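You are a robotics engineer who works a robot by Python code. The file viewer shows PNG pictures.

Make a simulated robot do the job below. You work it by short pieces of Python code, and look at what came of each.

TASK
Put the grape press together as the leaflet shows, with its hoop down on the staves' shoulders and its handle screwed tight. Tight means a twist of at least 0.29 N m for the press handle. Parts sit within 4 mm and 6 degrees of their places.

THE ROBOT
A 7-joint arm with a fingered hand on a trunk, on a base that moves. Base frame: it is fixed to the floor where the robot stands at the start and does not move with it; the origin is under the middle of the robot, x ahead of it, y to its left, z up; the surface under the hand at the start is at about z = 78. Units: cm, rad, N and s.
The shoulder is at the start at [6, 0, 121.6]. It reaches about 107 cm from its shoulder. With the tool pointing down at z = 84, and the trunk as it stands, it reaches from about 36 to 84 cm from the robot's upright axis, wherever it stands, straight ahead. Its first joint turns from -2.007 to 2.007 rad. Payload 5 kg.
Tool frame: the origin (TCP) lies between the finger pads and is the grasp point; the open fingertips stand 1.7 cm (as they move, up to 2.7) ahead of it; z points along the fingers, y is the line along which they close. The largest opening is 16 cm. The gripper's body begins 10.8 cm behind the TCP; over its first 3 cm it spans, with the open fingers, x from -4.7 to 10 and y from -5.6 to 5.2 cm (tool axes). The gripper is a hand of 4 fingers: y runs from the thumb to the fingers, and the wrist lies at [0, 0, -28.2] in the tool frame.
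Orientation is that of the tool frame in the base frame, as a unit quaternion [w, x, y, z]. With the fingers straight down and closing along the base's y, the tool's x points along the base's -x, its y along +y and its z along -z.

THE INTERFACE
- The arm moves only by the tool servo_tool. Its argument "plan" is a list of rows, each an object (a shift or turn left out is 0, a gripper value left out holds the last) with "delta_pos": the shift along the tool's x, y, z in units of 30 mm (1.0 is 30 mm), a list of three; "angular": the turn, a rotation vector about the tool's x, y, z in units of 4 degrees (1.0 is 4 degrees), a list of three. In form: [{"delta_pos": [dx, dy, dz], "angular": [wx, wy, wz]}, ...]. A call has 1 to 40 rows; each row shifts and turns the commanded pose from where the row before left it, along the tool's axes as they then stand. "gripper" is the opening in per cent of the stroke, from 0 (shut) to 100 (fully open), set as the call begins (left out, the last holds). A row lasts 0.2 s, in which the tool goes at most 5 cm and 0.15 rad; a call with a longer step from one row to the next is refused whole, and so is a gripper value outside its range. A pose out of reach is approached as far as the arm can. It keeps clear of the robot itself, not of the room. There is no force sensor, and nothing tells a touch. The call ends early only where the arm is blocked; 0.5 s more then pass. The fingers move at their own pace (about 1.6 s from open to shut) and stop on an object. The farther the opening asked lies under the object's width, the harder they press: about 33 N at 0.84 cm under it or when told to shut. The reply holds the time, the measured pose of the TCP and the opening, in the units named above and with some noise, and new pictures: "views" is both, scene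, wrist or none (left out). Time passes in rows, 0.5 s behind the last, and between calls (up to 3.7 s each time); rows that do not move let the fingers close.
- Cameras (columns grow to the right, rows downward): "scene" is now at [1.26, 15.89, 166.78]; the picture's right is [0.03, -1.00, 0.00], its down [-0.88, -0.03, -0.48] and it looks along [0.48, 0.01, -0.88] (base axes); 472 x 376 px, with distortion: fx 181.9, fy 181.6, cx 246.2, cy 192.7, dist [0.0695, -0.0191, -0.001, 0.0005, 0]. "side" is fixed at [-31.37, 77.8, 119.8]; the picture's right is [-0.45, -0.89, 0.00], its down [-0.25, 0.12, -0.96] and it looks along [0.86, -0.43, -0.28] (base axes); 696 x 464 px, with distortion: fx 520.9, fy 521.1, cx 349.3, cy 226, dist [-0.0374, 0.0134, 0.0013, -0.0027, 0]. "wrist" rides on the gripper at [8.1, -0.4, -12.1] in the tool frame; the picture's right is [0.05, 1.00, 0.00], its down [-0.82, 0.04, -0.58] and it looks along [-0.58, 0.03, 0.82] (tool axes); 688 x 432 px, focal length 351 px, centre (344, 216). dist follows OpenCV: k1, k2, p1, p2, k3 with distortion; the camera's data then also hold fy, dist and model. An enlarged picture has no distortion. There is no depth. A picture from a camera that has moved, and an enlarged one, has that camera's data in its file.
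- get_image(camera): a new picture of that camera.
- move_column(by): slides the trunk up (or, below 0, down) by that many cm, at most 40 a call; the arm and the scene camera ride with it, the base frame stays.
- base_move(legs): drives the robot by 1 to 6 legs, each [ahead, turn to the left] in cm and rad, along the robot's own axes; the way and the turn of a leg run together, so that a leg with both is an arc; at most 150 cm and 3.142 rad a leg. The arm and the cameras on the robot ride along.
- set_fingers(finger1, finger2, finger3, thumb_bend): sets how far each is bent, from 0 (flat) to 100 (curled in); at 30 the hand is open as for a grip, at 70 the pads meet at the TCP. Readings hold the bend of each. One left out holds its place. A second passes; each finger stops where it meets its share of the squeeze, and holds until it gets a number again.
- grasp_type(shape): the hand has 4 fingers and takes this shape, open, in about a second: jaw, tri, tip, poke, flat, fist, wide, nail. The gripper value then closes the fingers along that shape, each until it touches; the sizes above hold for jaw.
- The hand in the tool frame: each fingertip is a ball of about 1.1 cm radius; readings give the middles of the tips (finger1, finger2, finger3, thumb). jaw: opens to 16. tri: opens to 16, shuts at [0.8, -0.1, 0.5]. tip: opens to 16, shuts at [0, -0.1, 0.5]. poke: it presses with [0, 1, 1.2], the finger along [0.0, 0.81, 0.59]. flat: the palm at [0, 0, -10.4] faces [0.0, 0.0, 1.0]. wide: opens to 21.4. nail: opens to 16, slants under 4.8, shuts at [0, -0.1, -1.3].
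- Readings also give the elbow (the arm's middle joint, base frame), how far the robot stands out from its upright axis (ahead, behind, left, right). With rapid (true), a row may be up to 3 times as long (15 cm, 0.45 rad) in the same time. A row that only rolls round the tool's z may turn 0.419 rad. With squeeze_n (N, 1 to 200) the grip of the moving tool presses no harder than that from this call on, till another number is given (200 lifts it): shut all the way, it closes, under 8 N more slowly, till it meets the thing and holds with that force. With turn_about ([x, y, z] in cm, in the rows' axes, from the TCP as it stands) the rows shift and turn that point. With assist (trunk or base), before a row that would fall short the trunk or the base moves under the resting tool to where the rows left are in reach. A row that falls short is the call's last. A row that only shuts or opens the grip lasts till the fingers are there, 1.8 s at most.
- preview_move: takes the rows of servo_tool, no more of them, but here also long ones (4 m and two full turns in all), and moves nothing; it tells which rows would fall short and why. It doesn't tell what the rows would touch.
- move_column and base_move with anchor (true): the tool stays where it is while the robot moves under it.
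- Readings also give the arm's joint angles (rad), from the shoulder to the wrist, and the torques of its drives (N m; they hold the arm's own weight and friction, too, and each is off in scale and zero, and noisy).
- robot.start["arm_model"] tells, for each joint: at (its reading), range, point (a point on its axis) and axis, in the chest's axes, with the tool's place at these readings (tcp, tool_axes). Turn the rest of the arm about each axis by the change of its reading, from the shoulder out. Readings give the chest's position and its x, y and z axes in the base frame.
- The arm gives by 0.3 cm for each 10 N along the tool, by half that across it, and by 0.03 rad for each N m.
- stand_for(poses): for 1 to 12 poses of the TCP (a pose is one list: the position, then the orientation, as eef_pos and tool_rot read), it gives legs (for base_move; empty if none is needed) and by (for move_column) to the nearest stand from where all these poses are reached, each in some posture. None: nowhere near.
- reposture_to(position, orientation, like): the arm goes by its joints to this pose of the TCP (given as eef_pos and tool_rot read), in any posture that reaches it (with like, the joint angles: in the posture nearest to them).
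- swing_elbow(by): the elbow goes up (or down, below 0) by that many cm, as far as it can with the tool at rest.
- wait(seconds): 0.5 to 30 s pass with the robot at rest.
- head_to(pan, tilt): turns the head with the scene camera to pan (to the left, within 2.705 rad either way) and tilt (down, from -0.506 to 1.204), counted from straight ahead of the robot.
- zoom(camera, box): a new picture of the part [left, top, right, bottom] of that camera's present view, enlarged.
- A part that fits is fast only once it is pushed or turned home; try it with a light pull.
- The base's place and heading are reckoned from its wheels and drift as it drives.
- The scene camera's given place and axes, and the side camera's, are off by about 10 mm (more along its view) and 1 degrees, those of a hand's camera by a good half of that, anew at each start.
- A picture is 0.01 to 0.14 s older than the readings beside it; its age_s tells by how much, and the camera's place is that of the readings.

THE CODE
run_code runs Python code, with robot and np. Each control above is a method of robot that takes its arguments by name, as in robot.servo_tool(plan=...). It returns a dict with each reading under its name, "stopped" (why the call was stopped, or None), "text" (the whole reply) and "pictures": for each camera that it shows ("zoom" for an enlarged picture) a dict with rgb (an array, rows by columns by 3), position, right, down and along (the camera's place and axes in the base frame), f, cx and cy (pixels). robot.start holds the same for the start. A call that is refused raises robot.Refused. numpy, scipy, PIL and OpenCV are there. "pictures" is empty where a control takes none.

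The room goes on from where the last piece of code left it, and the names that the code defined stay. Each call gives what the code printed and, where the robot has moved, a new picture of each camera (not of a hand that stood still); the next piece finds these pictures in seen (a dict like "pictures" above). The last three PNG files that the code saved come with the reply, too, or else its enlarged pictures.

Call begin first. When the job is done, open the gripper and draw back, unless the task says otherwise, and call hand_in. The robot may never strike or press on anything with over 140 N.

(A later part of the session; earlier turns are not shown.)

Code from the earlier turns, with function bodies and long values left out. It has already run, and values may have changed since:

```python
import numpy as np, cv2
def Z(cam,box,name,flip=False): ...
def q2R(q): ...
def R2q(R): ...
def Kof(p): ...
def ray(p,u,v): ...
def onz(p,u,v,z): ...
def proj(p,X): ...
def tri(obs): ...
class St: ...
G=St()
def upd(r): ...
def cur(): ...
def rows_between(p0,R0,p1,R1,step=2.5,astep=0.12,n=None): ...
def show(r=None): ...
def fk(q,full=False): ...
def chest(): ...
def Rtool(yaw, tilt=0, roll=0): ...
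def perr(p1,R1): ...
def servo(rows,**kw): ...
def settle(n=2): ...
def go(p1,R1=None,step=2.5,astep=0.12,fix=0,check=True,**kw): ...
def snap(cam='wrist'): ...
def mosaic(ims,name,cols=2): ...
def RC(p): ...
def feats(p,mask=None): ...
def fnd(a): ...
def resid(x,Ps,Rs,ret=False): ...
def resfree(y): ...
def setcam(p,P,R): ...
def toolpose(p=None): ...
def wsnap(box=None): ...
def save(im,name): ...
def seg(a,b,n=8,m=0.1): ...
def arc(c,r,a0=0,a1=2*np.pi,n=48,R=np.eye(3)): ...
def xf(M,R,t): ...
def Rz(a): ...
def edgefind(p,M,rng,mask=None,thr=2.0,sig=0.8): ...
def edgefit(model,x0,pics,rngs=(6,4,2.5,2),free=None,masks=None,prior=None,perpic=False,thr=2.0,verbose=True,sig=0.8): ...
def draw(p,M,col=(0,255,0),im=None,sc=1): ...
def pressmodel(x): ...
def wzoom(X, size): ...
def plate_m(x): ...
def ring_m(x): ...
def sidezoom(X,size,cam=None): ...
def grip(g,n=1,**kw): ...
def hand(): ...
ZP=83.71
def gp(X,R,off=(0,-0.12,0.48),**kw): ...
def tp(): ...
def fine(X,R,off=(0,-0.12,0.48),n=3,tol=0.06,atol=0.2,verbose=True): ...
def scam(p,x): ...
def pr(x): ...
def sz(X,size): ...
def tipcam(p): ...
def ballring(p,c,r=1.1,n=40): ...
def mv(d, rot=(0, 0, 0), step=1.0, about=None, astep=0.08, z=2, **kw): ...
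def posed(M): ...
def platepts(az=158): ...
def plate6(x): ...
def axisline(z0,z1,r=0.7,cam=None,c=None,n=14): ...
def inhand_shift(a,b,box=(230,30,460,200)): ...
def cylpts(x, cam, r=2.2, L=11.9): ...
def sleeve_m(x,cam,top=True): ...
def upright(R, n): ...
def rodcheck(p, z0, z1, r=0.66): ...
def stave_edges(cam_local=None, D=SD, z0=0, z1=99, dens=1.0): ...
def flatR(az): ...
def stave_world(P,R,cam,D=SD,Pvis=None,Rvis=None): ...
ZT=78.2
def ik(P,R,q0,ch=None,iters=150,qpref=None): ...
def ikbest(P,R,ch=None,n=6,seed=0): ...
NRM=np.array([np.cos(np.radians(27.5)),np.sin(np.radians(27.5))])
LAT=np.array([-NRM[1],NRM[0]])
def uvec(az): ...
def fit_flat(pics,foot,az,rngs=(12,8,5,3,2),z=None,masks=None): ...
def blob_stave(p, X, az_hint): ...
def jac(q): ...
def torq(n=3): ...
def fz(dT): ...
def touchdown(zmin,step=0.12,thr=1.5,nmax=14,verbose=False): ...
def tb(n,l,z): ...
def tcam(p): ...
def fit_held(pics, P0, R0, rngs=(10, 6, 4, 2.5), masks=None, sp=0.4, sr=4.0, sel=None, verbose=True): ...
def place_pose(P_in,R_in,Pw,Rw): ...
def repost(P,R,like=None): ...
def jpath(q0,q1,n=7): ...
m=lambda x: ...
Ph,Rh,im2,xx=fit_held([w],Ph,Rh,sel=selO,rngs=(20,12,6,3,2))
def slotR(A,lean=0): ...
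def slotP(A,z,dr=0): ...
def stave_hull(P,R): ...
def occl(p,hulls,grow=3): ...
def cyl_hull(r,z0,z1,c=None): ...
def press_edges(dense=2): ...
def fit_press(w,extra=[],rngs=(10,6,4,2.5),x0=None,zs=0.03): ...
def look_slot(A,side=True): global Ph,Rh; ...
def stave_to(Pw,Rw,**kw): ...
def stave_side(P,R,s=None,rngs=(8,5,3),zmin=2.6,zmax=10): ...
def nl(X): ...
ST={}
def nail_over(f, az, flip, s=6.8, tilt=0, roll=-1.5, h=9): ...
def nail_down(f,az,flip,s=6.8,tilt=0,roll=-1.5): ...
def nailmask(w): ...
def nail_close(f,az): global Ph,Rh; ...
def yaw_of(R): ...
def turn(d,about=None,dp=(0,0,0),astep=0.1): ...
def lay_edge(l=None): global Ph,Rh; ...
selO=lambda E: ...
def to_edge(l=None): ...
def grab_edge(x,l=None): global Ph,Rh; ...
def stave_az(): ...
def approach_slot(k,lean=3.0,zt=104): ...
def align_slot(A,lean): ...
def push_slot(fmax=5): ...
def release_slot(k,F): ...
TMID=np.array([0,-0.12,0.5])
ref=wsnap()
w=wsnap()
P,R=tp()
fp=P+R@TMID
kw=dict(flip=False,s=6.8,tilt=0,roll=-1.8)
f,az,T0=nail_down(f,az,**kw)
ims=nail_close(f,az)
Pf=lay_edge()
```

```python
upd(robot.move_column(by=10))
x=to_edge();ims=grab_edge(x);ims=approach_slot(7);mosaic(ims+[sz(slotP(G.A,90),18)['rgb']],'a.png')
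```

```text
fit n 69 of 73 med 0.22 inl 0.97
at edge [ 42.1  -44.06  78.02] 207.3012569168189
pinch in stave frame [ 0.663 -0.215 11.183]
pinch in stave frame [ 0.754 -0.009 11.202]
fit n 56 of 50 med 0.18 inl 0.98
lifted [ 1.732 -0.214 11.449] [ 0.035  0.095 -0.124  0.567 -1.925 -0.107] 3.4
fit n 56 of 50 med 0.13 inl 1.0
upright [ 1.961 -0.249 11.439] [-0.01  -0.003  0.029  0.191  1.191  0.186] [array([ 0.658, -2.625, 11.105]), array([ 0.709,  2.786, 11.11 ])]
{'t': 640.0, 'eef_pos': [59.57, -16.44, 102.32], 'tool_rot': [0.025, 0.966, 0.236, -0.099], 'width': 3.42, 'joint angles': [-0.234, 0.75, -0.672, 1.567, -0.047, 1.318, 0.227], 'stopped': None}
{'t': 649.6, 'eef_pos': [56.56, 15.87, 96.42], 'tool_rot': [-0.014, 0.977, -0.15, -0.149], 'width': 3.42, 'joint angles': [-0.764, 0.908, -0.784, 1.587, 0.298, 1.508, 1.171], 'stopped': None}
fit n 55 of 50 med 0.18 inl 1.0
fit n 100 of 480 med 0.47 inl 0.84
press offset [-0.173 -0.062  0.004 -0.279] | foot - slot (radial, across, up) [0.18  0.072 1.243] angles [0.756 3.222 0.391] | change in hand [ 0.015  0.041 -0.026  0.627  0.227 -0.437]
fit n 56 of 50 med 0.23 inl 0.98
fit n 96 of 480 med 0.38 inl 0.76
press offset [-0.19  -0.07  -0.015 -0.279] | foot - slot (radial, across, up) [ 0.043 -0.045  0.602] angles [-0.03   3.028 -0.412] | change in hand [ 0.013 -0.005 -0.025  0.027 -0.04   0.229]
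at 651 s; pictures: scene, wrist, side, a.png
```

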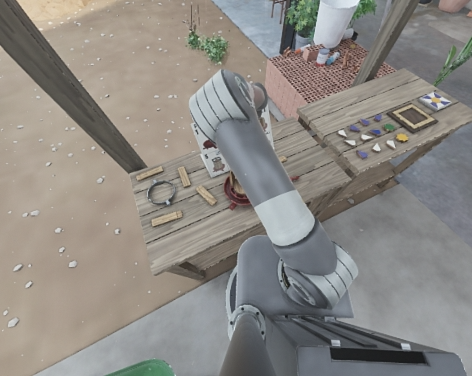

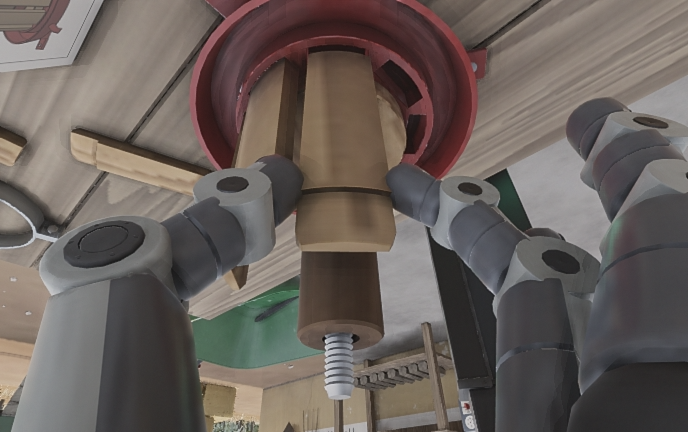

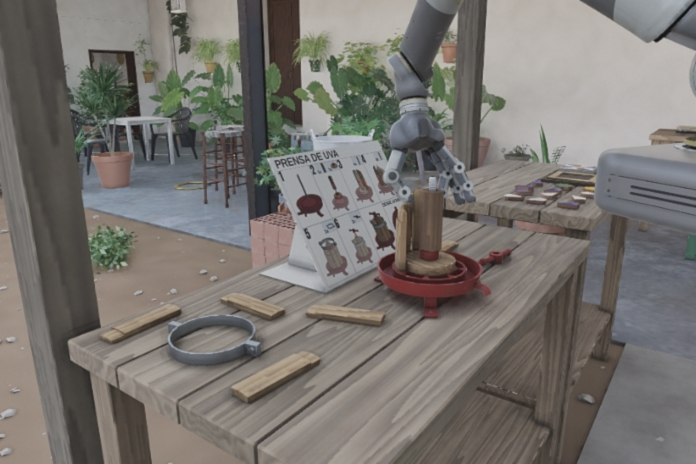

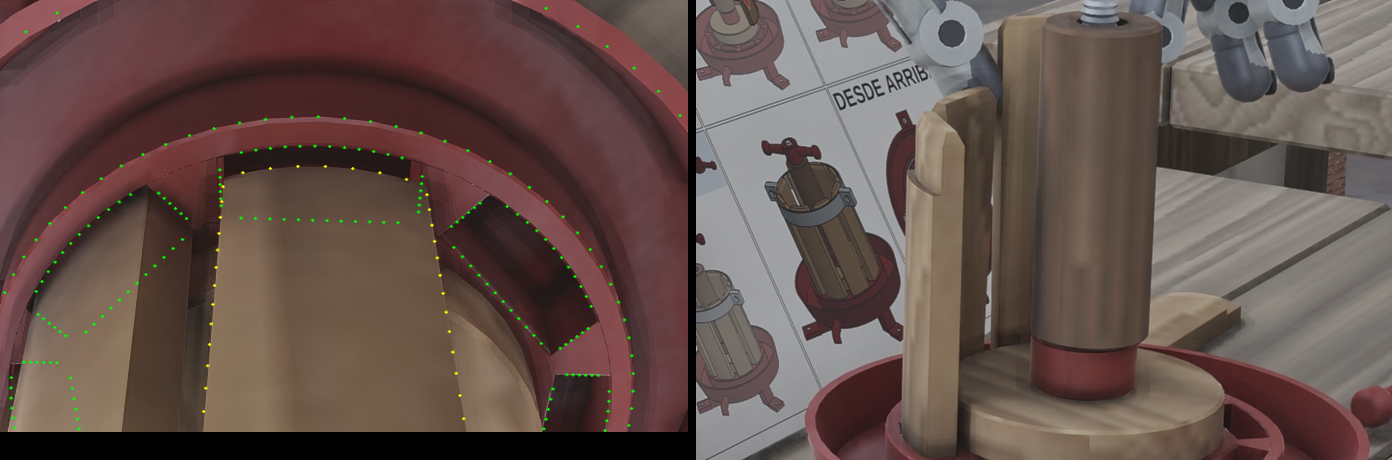

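```python
d,F=push_slot()
if d<-1.65: ims=release_slot(7,F);mosaic(ims,'a.png')
else: mosaic([wsnap([200,0,520,260])['rgb'],sz(slotP(G.A,90),18)['rgb']],'a.png')
```

```text
[(0.22, -0.5, 0.6), (-0.01, -0.4, 0.4), (-0.32, 0.1, 0.6), (-0.6, -0.6, 0.5), (-0.73, -0.5, 0.6), (-1.01, -0.5, 0.7), (-1.26, -0.0, 0.3), (-1.5, 0.4, 0.5), (-1.67, 0.9, 0.5), (-1.67, 4.3, 1.2), (-1.75, 10.0, 1.5)]
tip w 4.26 bend [25.0, 60.0, 25.0, 59.0] [[2.94, 9.76, 0.25], [-0.03, 3.07, 0.6], [-2.99, 9.66, 0.3], [-0.02, -3.27, 0.28]]
at 667 s; pictures: scene, wrist, side, a.png
```

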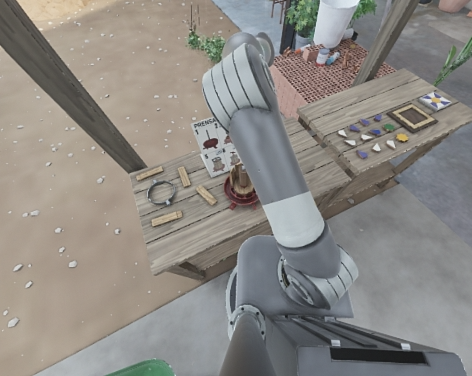

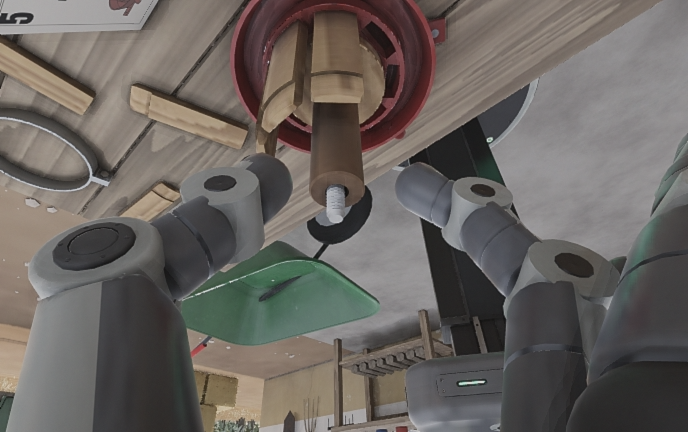

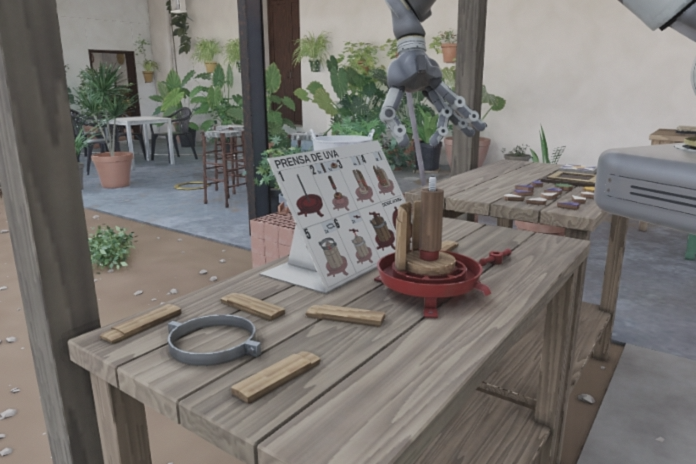

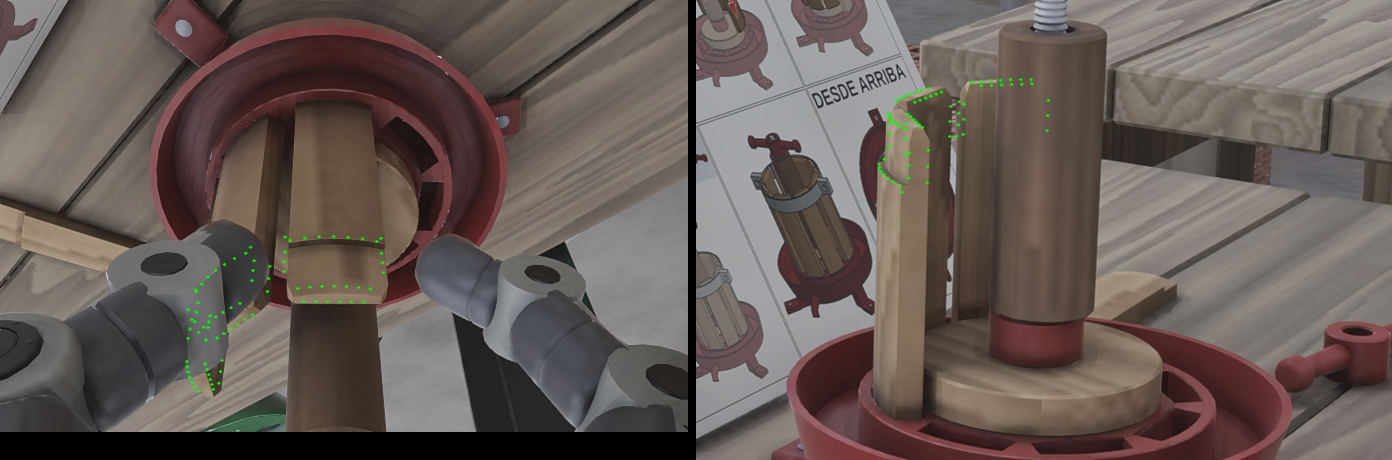

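```python
def jaw_slide(f,az,yaw,s,path):
    if G.last['shape']!='jaw': upd(robot.grasp_type(shape='jaw'))
    grip(31,squeeze_n=200);Rg=Rtool(yaw,0,-1.2);Xc=f+uvec(az)*s
    gp(np.r_[Xc[:2],ZT+9],Rg,off=TMID,step=2.5);settle()
    w=wsnap([170,0,500,300]);f2,az2,ims=fit_flat([w],f,az,rngs=(16,10,5,3,2));print(f2-f,az2-az);Xc=f2+uvec(az2)*s;Rg=Rtool(yaw+az2-az,0,-1.2)
    if np.linalg.norm(f2-f)>0.7: save(ims[0],'a.png');raise RuntimeError('check stave')
    gp(np.r_[Xc[:2],ZT+3],Rg,off=TMID,step=1.5);fine(np.r_[Xc[:2],ZT+2.7],Rg,off=TMID,n=1,verbose=False);mv([0,0,-0.9],step=0.5)
    T0=touchdown(ZT+0.8+0.5);grip(0,squeeze_n=4);settle(2);hand();P0,R0=tp();ims.append(wsnap()['rgb'])
    for d,rot in path:
        mv(np.r_[d,0],rot=[0,0,rot],step=1.0,astep=0.04,z=1);print(nl(tp()[0]),G.last['width'],round(fz(torq(1)-T0),1))
    P,R=tp();ims.append(wsnap()['rgb']);Q=R@R0.T;da=np.degrees(np.arctan2(Q[1,0],Q[0,0]))
    mv([0,0,0.15]);grip(31,squeeze_n=200);mv([0,0,8],step=1.5)
    return np.r_[(P+Rz(da)@(f2-P0))[:2],ZT],az2+da,ims
f,az=ST['s6']
go(tb(57,-34,110),Rtool(-120,0));turn(59);show()
f,az,ims=jaw_slide(f,az,az,7.5,[(-4*LAT,0)]*3)
kw=dict(flip=True,s=6.8,tilt=0,roll=-1.8)
f,az,im2=nail_over(f,az,**kw);print(nl(f));mosaic(ims+im2,'a.png')
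```

```text
{'t': 673.2, 'eef_pos': [66.24, -3.86, 109.91], 'tool_rot': [0.001, 0.506, 0.862, 0.0], 'width': 4.22, 'joint angles': [-0.161, 0.569, -0.319, 1.494, -0.178, 1.306, -1.068], 'stopped': None}
fit n 55 of 67 med 0.23 inl 1.0
[-0.073 -0.108  0.   ] 0.052543302928292235
touch: steps 6 F 5.0 tcp [70.478 -0.755 79.885]
jaw w 3.46 bend [63.0, 63.0, 63.0, 60.0] [[3.0, 2.63, 0.63], [0.01, 2.5, 0.57], [-2.97, 2.47, 0.59], [-0.03, -3.26, 0.35]]
[ 62.09 -36.97  79.97] 3.42 2.1
[ 62.09 -41.07  80.01] 3.41 -0.4
[ 62.1  -45.11  79.95] 3.41 -0.9
fit n 58 of 73 med 0.24 inl 0.97
stave [72.024 -4.875 78.2  ] -60.99926136088722 change [-0.257 -0.262  0.   ] -0.21684859775359655
[ 61.63 -37.58  78.2 ]
at 705 s; pictures: scene, wrist, side, a.png
```

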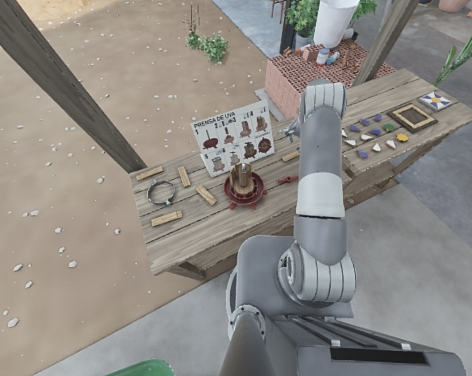

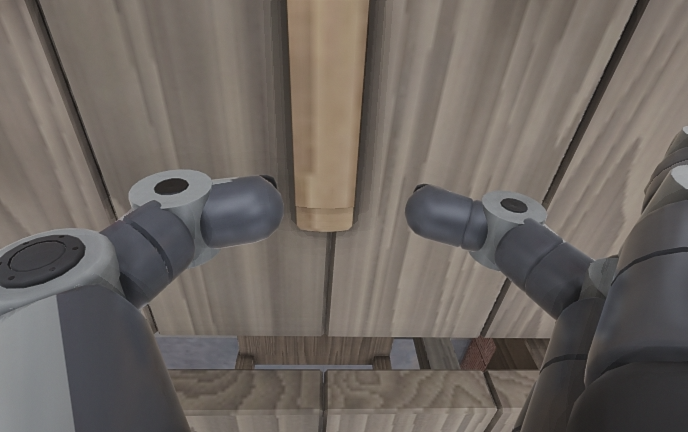

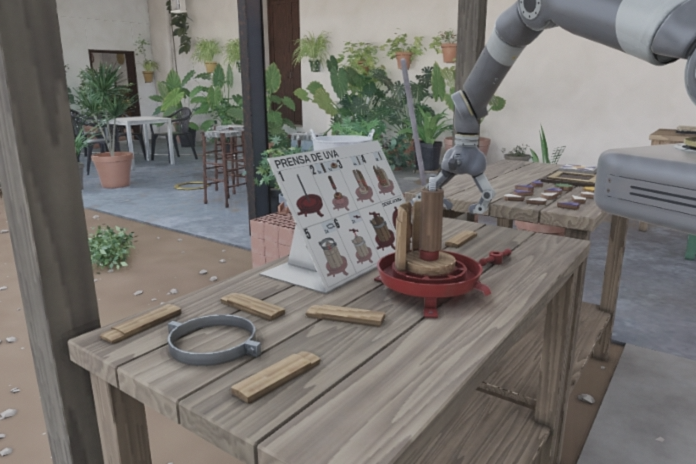

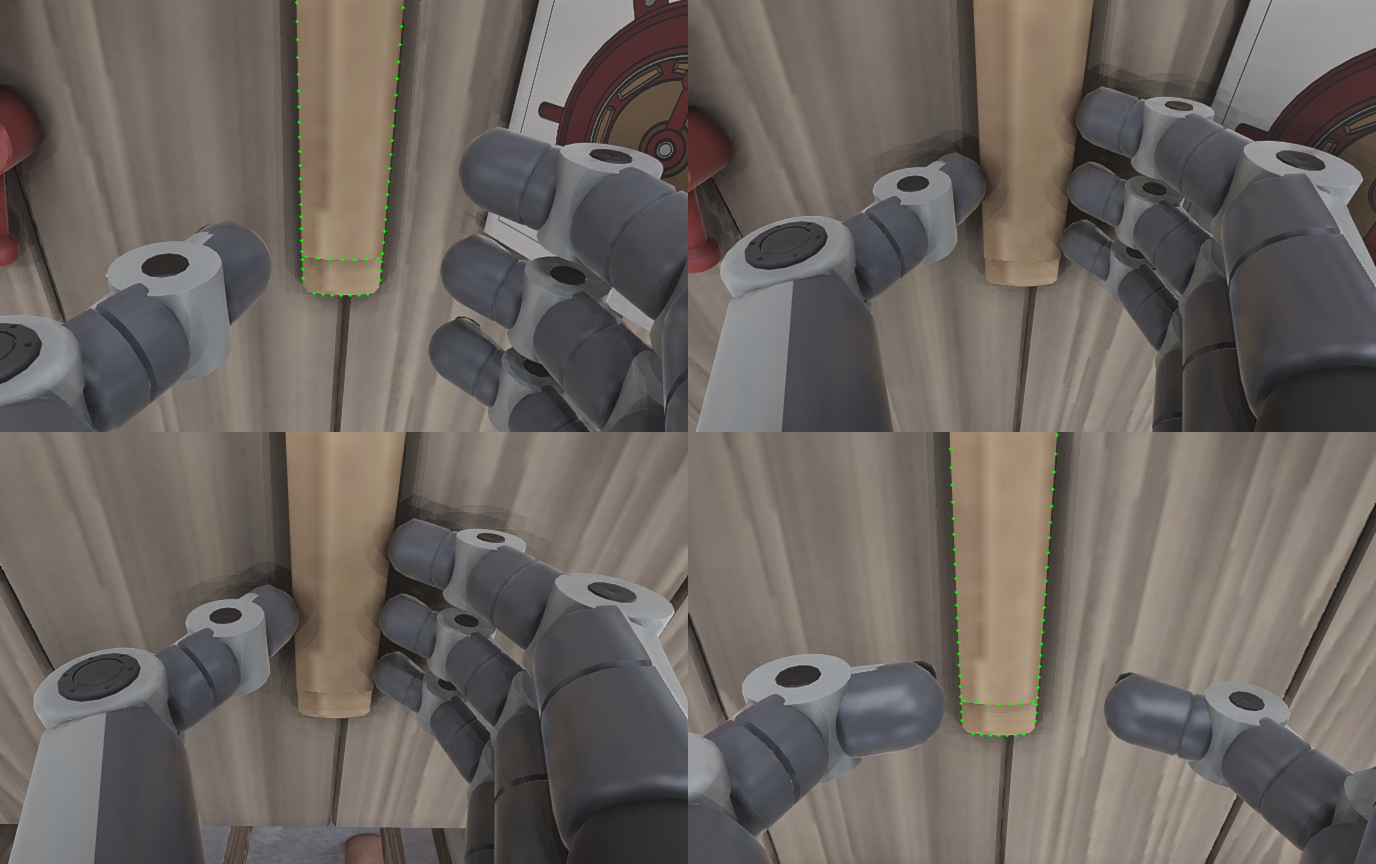

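```python
f,az,T0=nail_down(f,az,**kw);ims=nail_close(f,az)
mv([0,0,8],step=1.5);go(tb(50,-46,90),step=2);turn(-91.5)
Pf=lay_edge();print(nl(Pf))
x=to_edge();ims=grab_edge(x);save(ims[0],'a.png')
```

```text
fit n 59 of 73 med 0.27 inl 0.9
touch: steps 5 F 3.4 tcp [ 75.515 -10.692  77.991]
tip middle height 1.03 off centre [1.027 0.037 0.076]
widths 3.31 3.22 3.22
fingers w 12.3 bend [18.0, 68.0, 13.0, 51.0] [[2.93, 10.29, 0.06], [0.0, 2.51, -1.23], [-3.05, 11.18, -0.51], [0.05, -3.05, -1.38]]
fit n 59 of 73 med 0.35 inl 0.9
in hand [ 6.594 -0.151 -0.418] [-0.226  0.074 -0.034 -0.935  1.412  0.057] [array([ 1.003, -2.659,  6.569]), array([1.139, 2.901, 6.515])]
idle tips [-0.393  0.628] extra roll 9.3
fit n 59 of 73 med 0.16 inl 0.88
change [ 0.159 -0.006 -0.062  0.436 -1.216  0.007] [18.0, 68.0, 11.0, 51.0]
down: F 2.7 middle [ 35.53 -43.97  78.65]
[ 42.38 -43.93  78.67]
fit n 69 of 73 med 0.24 inl 0.99
at edge [ 42.29 -44.01  78.  ] 207.65343291350743
pinch in stave frame [ 0.745  0.016 11.099]
fit n 56 of 50 med 0.18 inl 0.96
lifted [ 1.798 -0.135 11.373] [ 0.035  0.119 -0.085  0.96  -1.898 -0.307] 3.37
fit n 56 of 50 med 0.14 inl 1.0
upright [ 2.063 -0.178 11.358] [-0.021  0.003  0.035  0.252  1.44   0.118] [array([ 0.661, -2.624, 10.978]), array([ 0.795,  2.759, 11.108])]
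{'t': 769.2, 'eef_pos': [59.46, -16.5, 102.38], 'tool_rot': [0.027, 0.966, 0.235, -0.101], 'width': 3.35, 'joint angles': [-0.23, 0.733, -0.663, 1.569, -0.073, 1.326, 0.241], 'stopped': None}
at 769 s; pictures: scene, wrist, side, a.png
```

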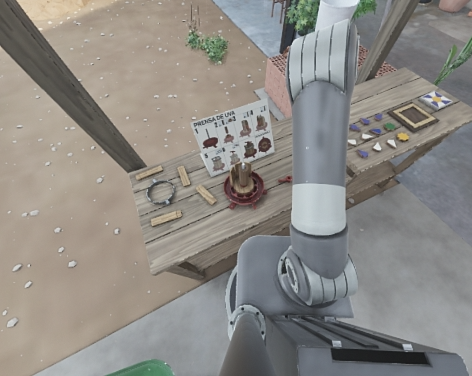

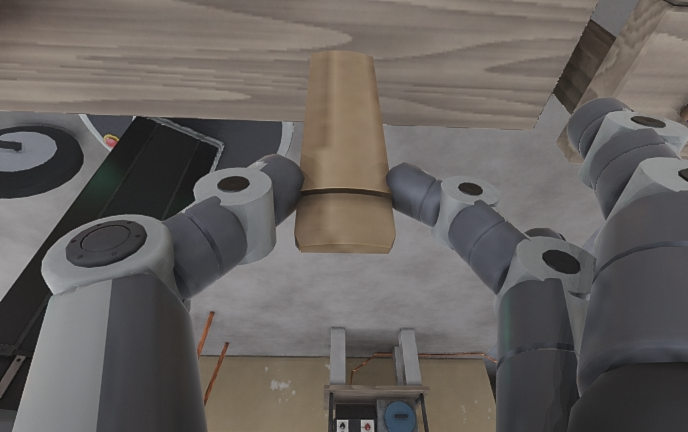

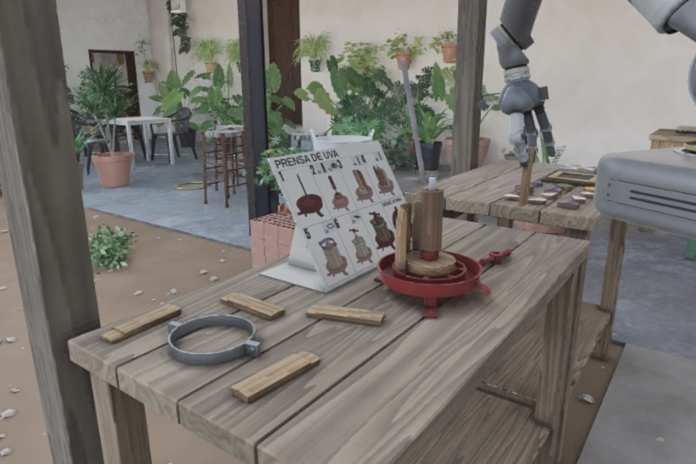

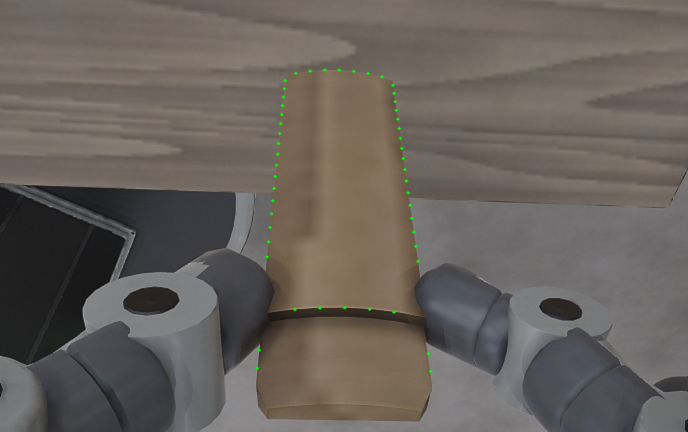

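```python
ims=approach_slot(6);im0=ims[0]
d,F=push_slot()
if d<-1.65: ims=release_slot(6,F);mosaic([im0]+ims,'a.png')
else: mosaic([im0,wsnap([200,0,520,260])['rgb'],sz(slotP(G.A,90),18)['rgb']],'a.png')
```

```text
{'t': 779.9, 'eef_pos': [53.26, 11.88, 96.61], 'tool_rot': [-0.073, 0.845, -0.513, -0.135], 'width': 3.37, 'joint angles': [-0.829, 0.829, -0.965, 1.899, 0.62, 1.407, 1.609], 'stopped': None}
fit n 56 of 50 med 0.21 inl 0.98
fit n 115 of 480 med 0.49 inl 0.78
press offset [-0.12   0.016 -0.094 -0.505] | foot - slot (radial, across, up) [0.209 0.215 1.444] angles [-0.009  2.986  0.518] | change in hand [ 0.019 -0.007 -0.026 -0.021  0.094 -0.055]
fit n 56 of 50 med 0.2 inl 0.98
fit n 97 of 480 med 0.35 inl 0.81
press offset [-0.058  0.028  0.002 -0.445] | foot - slot (radial, across, up) [0.002 0.054 0.482] angles [ 0.326  2.744 -0.019] | change in hand [ 0.001 -0.001 -0.005 -0.011 -0.004  0.011]
[(0.03, 1.7, 0.5), (0.02, 5.5, 0.6)]
at 785 s; pictures: scene, wrist, side, a.png
```

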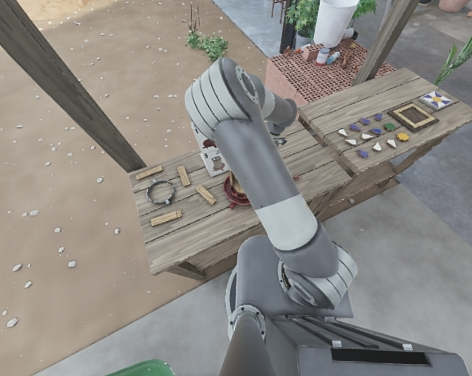

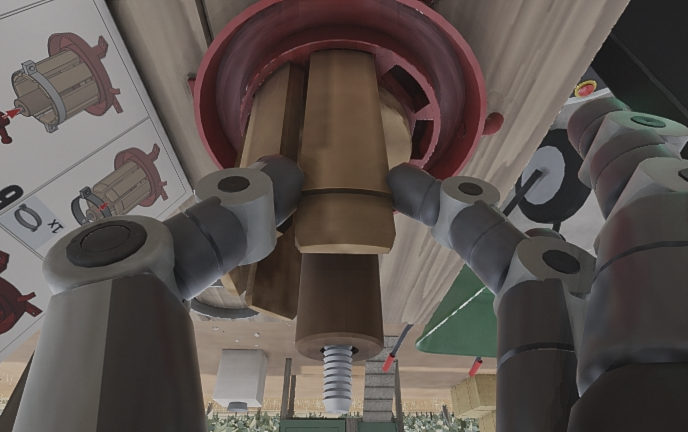

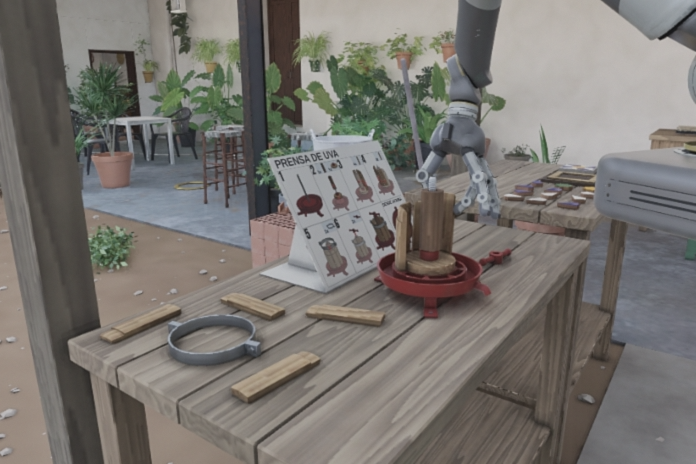

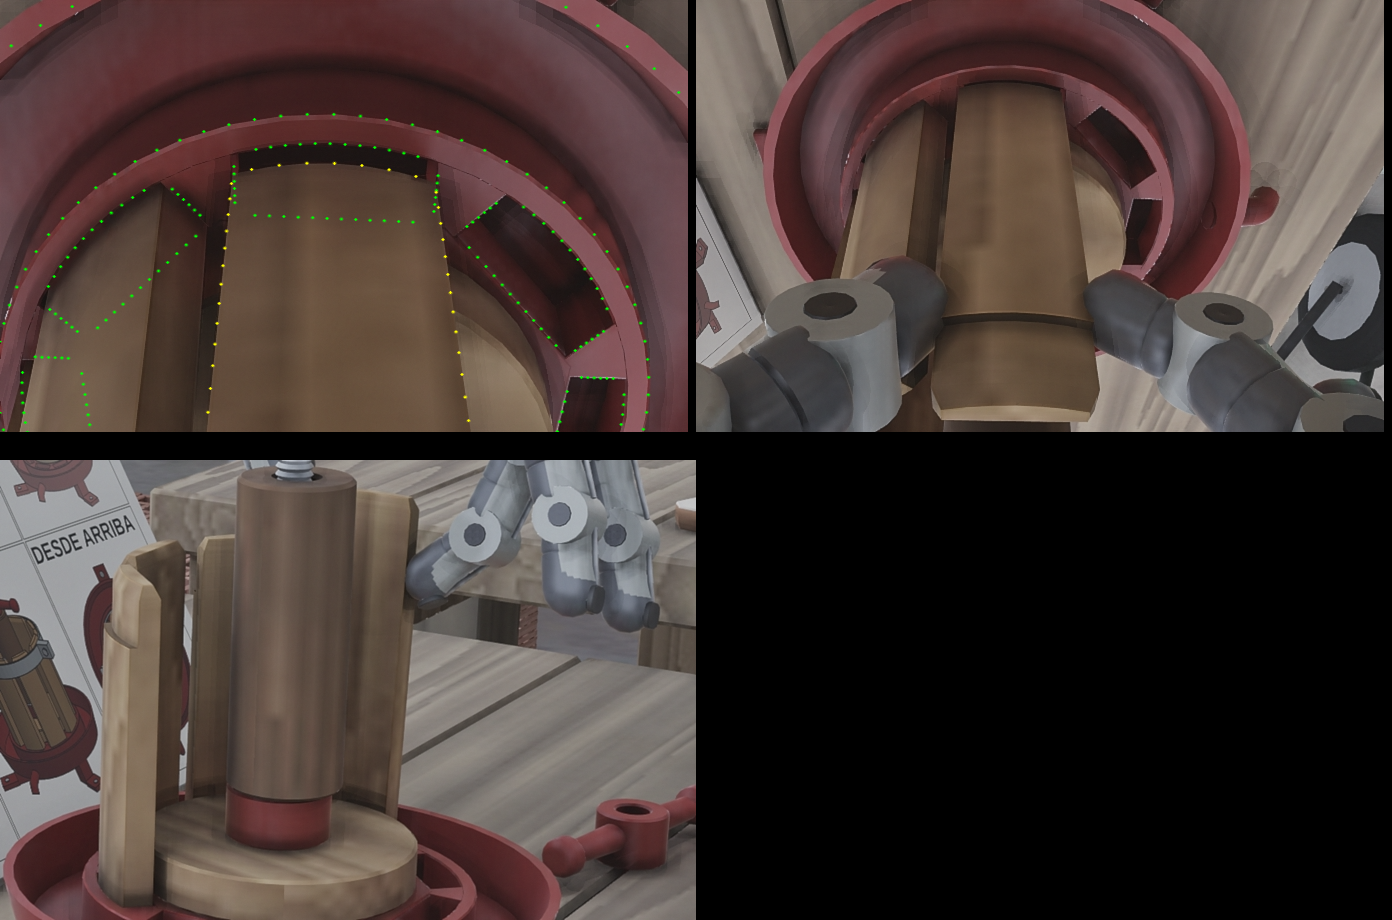

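```python
e,a,x,ims=look_slot(G.A,side=False)
ims.append(wsnap([285,10,405,85])['rgb'])
mv([0,0,0.45]);e,a,x,im2=look_slot(G.A,side=False);mosaic(ims+im2,'a.png')
```

```text
fit n 54 of 50 med 0.13 inl 0.96
fit n 85 of 480 med 0.39 inl 0.74
press offset [-0.124  0.032 -0.04  -0.328] | foot - slot (radial, across, up) [0.073 0.138 0.061] angles [ 0.621  2.867 -0.21 ] | change in hand [ 0.004 -0.001 -0.002 -0.076  0.035  0.101]
fit n 55 of 50 med 0.17 inl 0.98
fit n 83 of 480 med 0.44 inl 0.78
press offset [-0.122  0.018  0.011 -0.293] | foot - slot (radial, across, up) [0.1   0.009 0.246] angles [ 0.104  2.648 -0.223] | change in hand [-0.     0.003 -0.001  0.097 -0.045 -0.083]
at 785 s; pictures: scene, wrist, side, a.png
```

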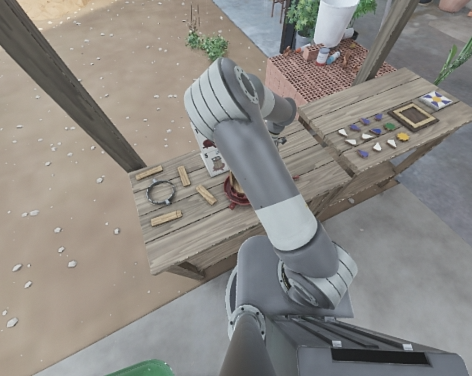

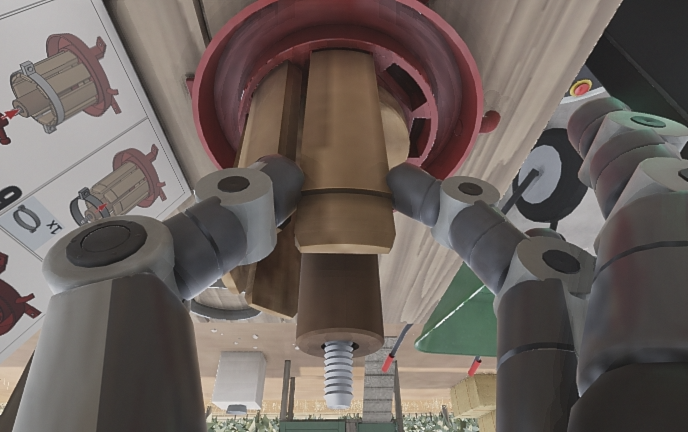

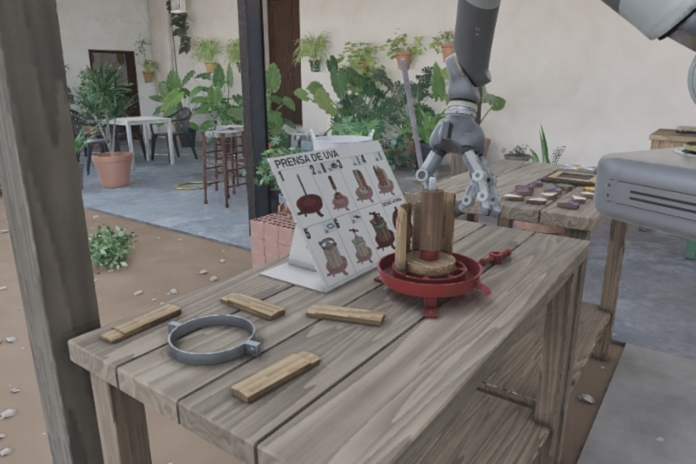

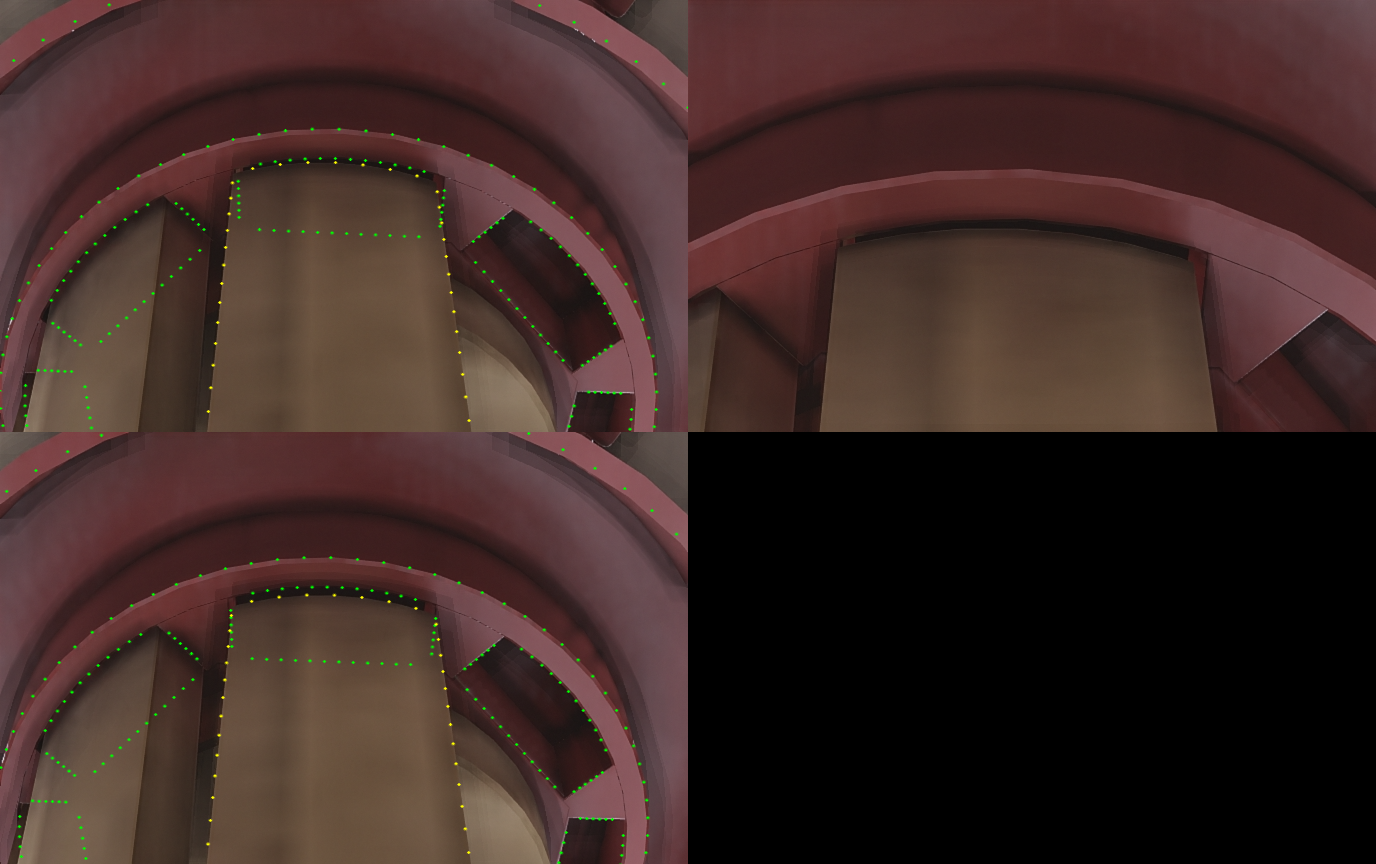

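```python
def insert(k):
    for t in range(4):
        d,F=push_slot(3.5 if t<3 else 5)
        if d<-0.6: break
        e,a,x,ims=look_slot(G.A,side=False);G.x=x
        mv([0,0,0.45],z=1);mv(slotR(G.A)@[-(e[0]-0.02)*0.9,-e[1]*0.9,0.05])
    if d>-0.6: raise RuntimeError('did not enter')
    if d<-1.5:
        for i in range(2):
            if F>7: break
            mv([0,0,-0.18],z=1);F=fz(torq(1)-G.T0)
        P,R=tp();d=(P+R@Ph)[2]-ZP-G.x[2];print('home',round(d,2),round(F,1))
    return d,F
mv(slotR(G.A)@[-0.05,-0.12,0.12])
d,F=insert(6)
if d<-1.65: ims=release_slot(6,F);mosaic(ims,'a.png')
else: mosaic([wsnap([200,0,520,260])['rgb'],sz(slotP(G.A,90),18)['rgb']],'a.png')
```

```text
[(0.18, 4.3, 0.6)]
fit n 55 of 50 med 0.06 inl 0.96
fit n 100 of 480 med 0.41 inl 0.79
press offset [-0.125  0.041 -0.065 -0.596] | foot - slot (radial, across, up) [-0.004 -0.124  0.284] angles [-0.412  3.018  0.373] | change in hand [-0.015 -0.011 -0.027 -0.492 -0.341 -0.169]
[(0.15, 4.1, 0.5)]
fit n 55 of 50 med 0.19 inl 0.95
fit n 88 of 480 med 0.35 inl 0.75
press offset [-0.067 -0.061  0.001 -0.314] | foot - slot (radial, across, up) [0.065 0.102 0.061] angles [ 0.206  2.748 -0.485] | change in hand [0.027 0.002 0.006 0.465 0.304 0.46 ]
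[(0.12, 2.8, 0.6), (0.05, 7.8, 0.6)]
fit n 56 of 50 med 0.16 inl 0.95
fit n 93 of 480 med 0.47 inl 0.74
press offset [-0.063  0.031 -0.008 -0.388] | foot - slot (radial, across, up) [-0.03   0.101  0.064] angles [ 0.511  2.86  -0.246] | change in hand [ 0.006  0.005 -0.012  0.008  0.001 -0.225]
[(0.22, 4.5, 1.2)]
fit n 56 of 50 med 0.22 inl 0.98
fit n 95 of 480 med 0.41 inl 0.8
press offset [-0.094 -0.023 -0.011 -0.478] | foot - slot (radial, across, up) [ 0.001 -0.136  0.257] angles [-0.292  3.028  0.043] | change in hand [-0.037 -0.011 -0.021 -0.511 -0.26  -0.074]
Traceback (most recent call last):
  File "code76", line 16, in <module>
    d,F=insert(6)
        ~~~~~~^^^
  File "code76", line 8, in insert
    if d>-0.6: raise RuntimeError('did not enter')
               ^^^^^^^^^^^^^^^^^^^^^^^^^^^^^^^^^^^
RuntimeError: did not enter
at 801 s; pictures: scene, wrist, side, 1397_zoom.png, 1408_zoom.png, 1409_zoom.png
```

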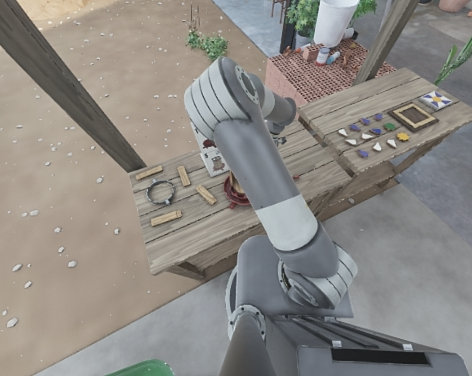

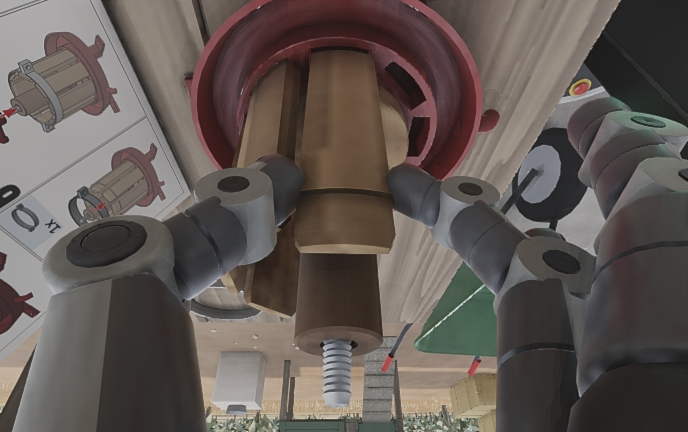

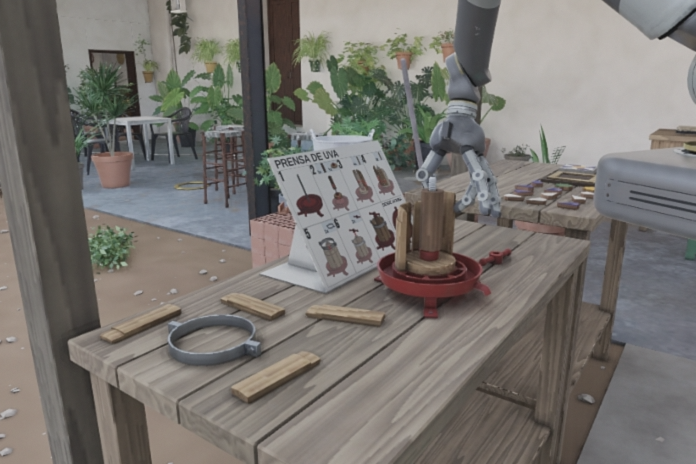

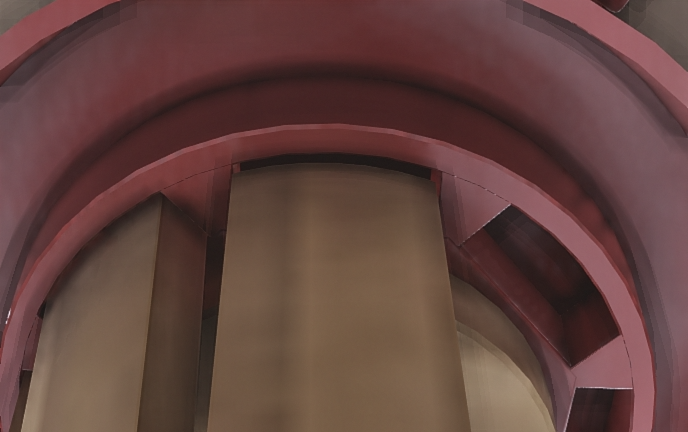

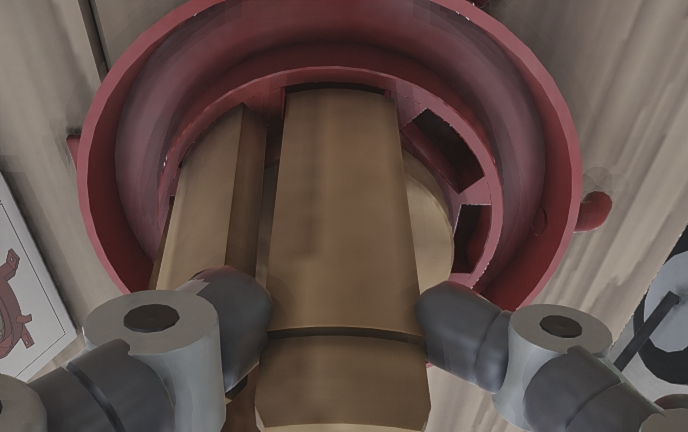

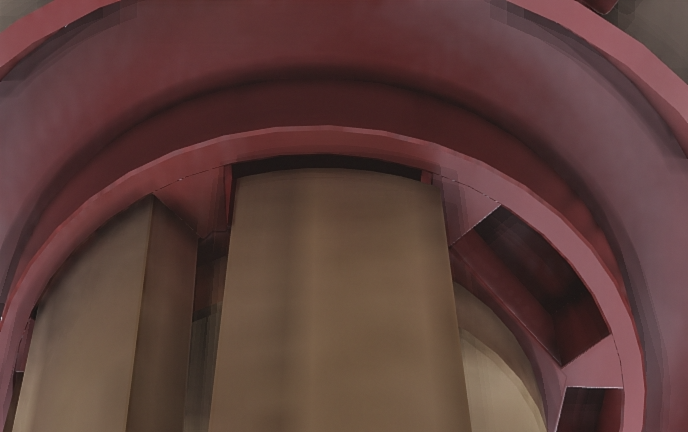

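```python
import io,contextlib
def quiet(f,*a,**k):
    with contextlib.redirect_stdout(io.StringIO()): return f(*a,**k)
def guide(rad=0.06,gain=0.55):
    A=G.A;Rs=slotR(A);T0=None;L=[]
    for i in range(12):
        e,a,x,ims=quiet(look_slot,A,False);G.x=x
        F=0 if T0 is None else fz(torq(1)-T0)
        if i==1: T0=torq(3)
        L.append((*np.round(e,2).tolist(),round(F,1)))
        if F>2.5 or e[2]<-0.25: break
        err=np.array([e[0]-rad,e[1]]);dz=-0.2 if (e[2]>0.55 or e[2]<0.15 or np.abs(err).max()<0.06) else -0.06
        mv(Rs@np.r_[-err*gain,dz],z=1)
    print(L);return e,F,ims
mv([0,0,0.9]);e,F,ims=guide()
if F<2.5:
    d,F=insert(6)
    if d<-1.6: ims+=release_slot(6,F)
mosaic(ims,'a.png')
```

```text
[(0.01, -0.1, 1.22, 0), (0.01, -0.1, 1.06, 0), (-0.03, -0.04, 0.79, -0.6), (0.1, 0.02, 0.7, -0.1), (0.09, 0.06, 0.45, -1.3), (0.05, 0.05, 0.26, -0.8), (0.08, 0.07, 0.09, -0.1), (0.14, 0.04, 0.09, 4.4)]
at 808 s; pictures: scene, wrist, side, a.png
```

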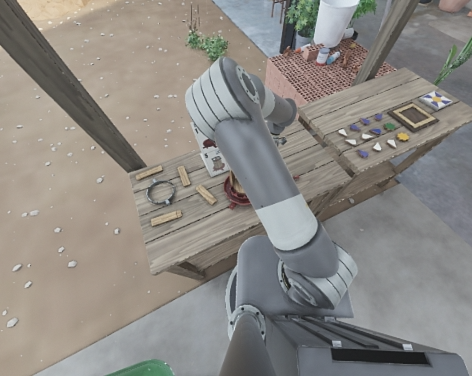

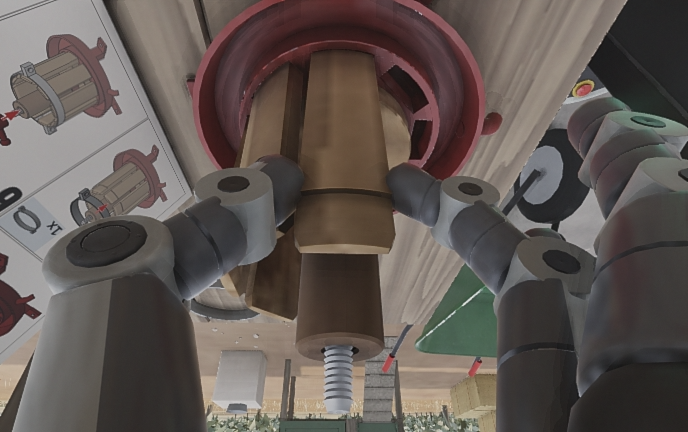

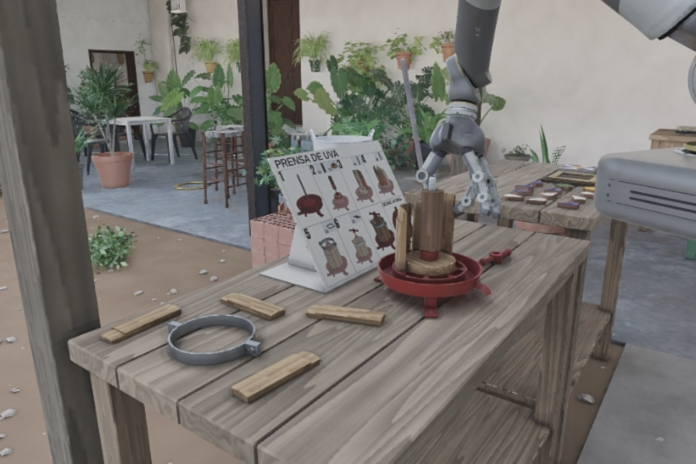

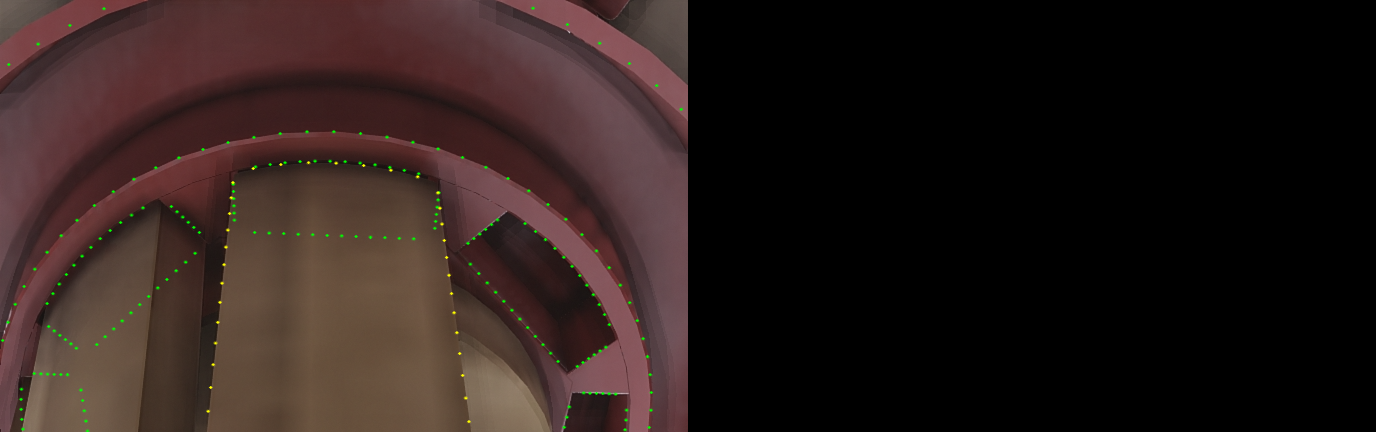

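```python
Rs=slotR(G.A);Tc=torq(2)
for d in ([-0.1,0,0],[0,-0.08,0],[-0.08,0,-0.05],[0,-0.08,-0.05],[0.08,0,-0.05]):
    mv(Rs@d,z=1);e,a,x,ims=quiet(look_slot,G.A,False);F=fz(torq(1)-Tc);print(d,e,a,round(F,1))
    if e[2]<-0.08: break
save(ims[0],'a.png')
```

```text
[-0.1, 0, 0] [-0.019  0.066  0.034] [ 0.219  2.791 -0.177] 1.1
[0, -0.08, 0] [-0.042  0.04   0.038] [ 0.244  2.773 -0.205] 1.1
[-0.08, 0, -0.05] [-0.034  0.004  0.052] [ 0.257  2.554 -0.367] 0.9
[0, -0.08, -0.05] [-0.018 -0.034  0.053] [ 0.563  2.116 -0.101] 3.7
[0.08, 0, -0.05] [ 0.114  0.001 -0.078] [ 0.533  1.617 -0.299] 3.4
at 813 s; pictures: scene, wrist, side, a.png
```

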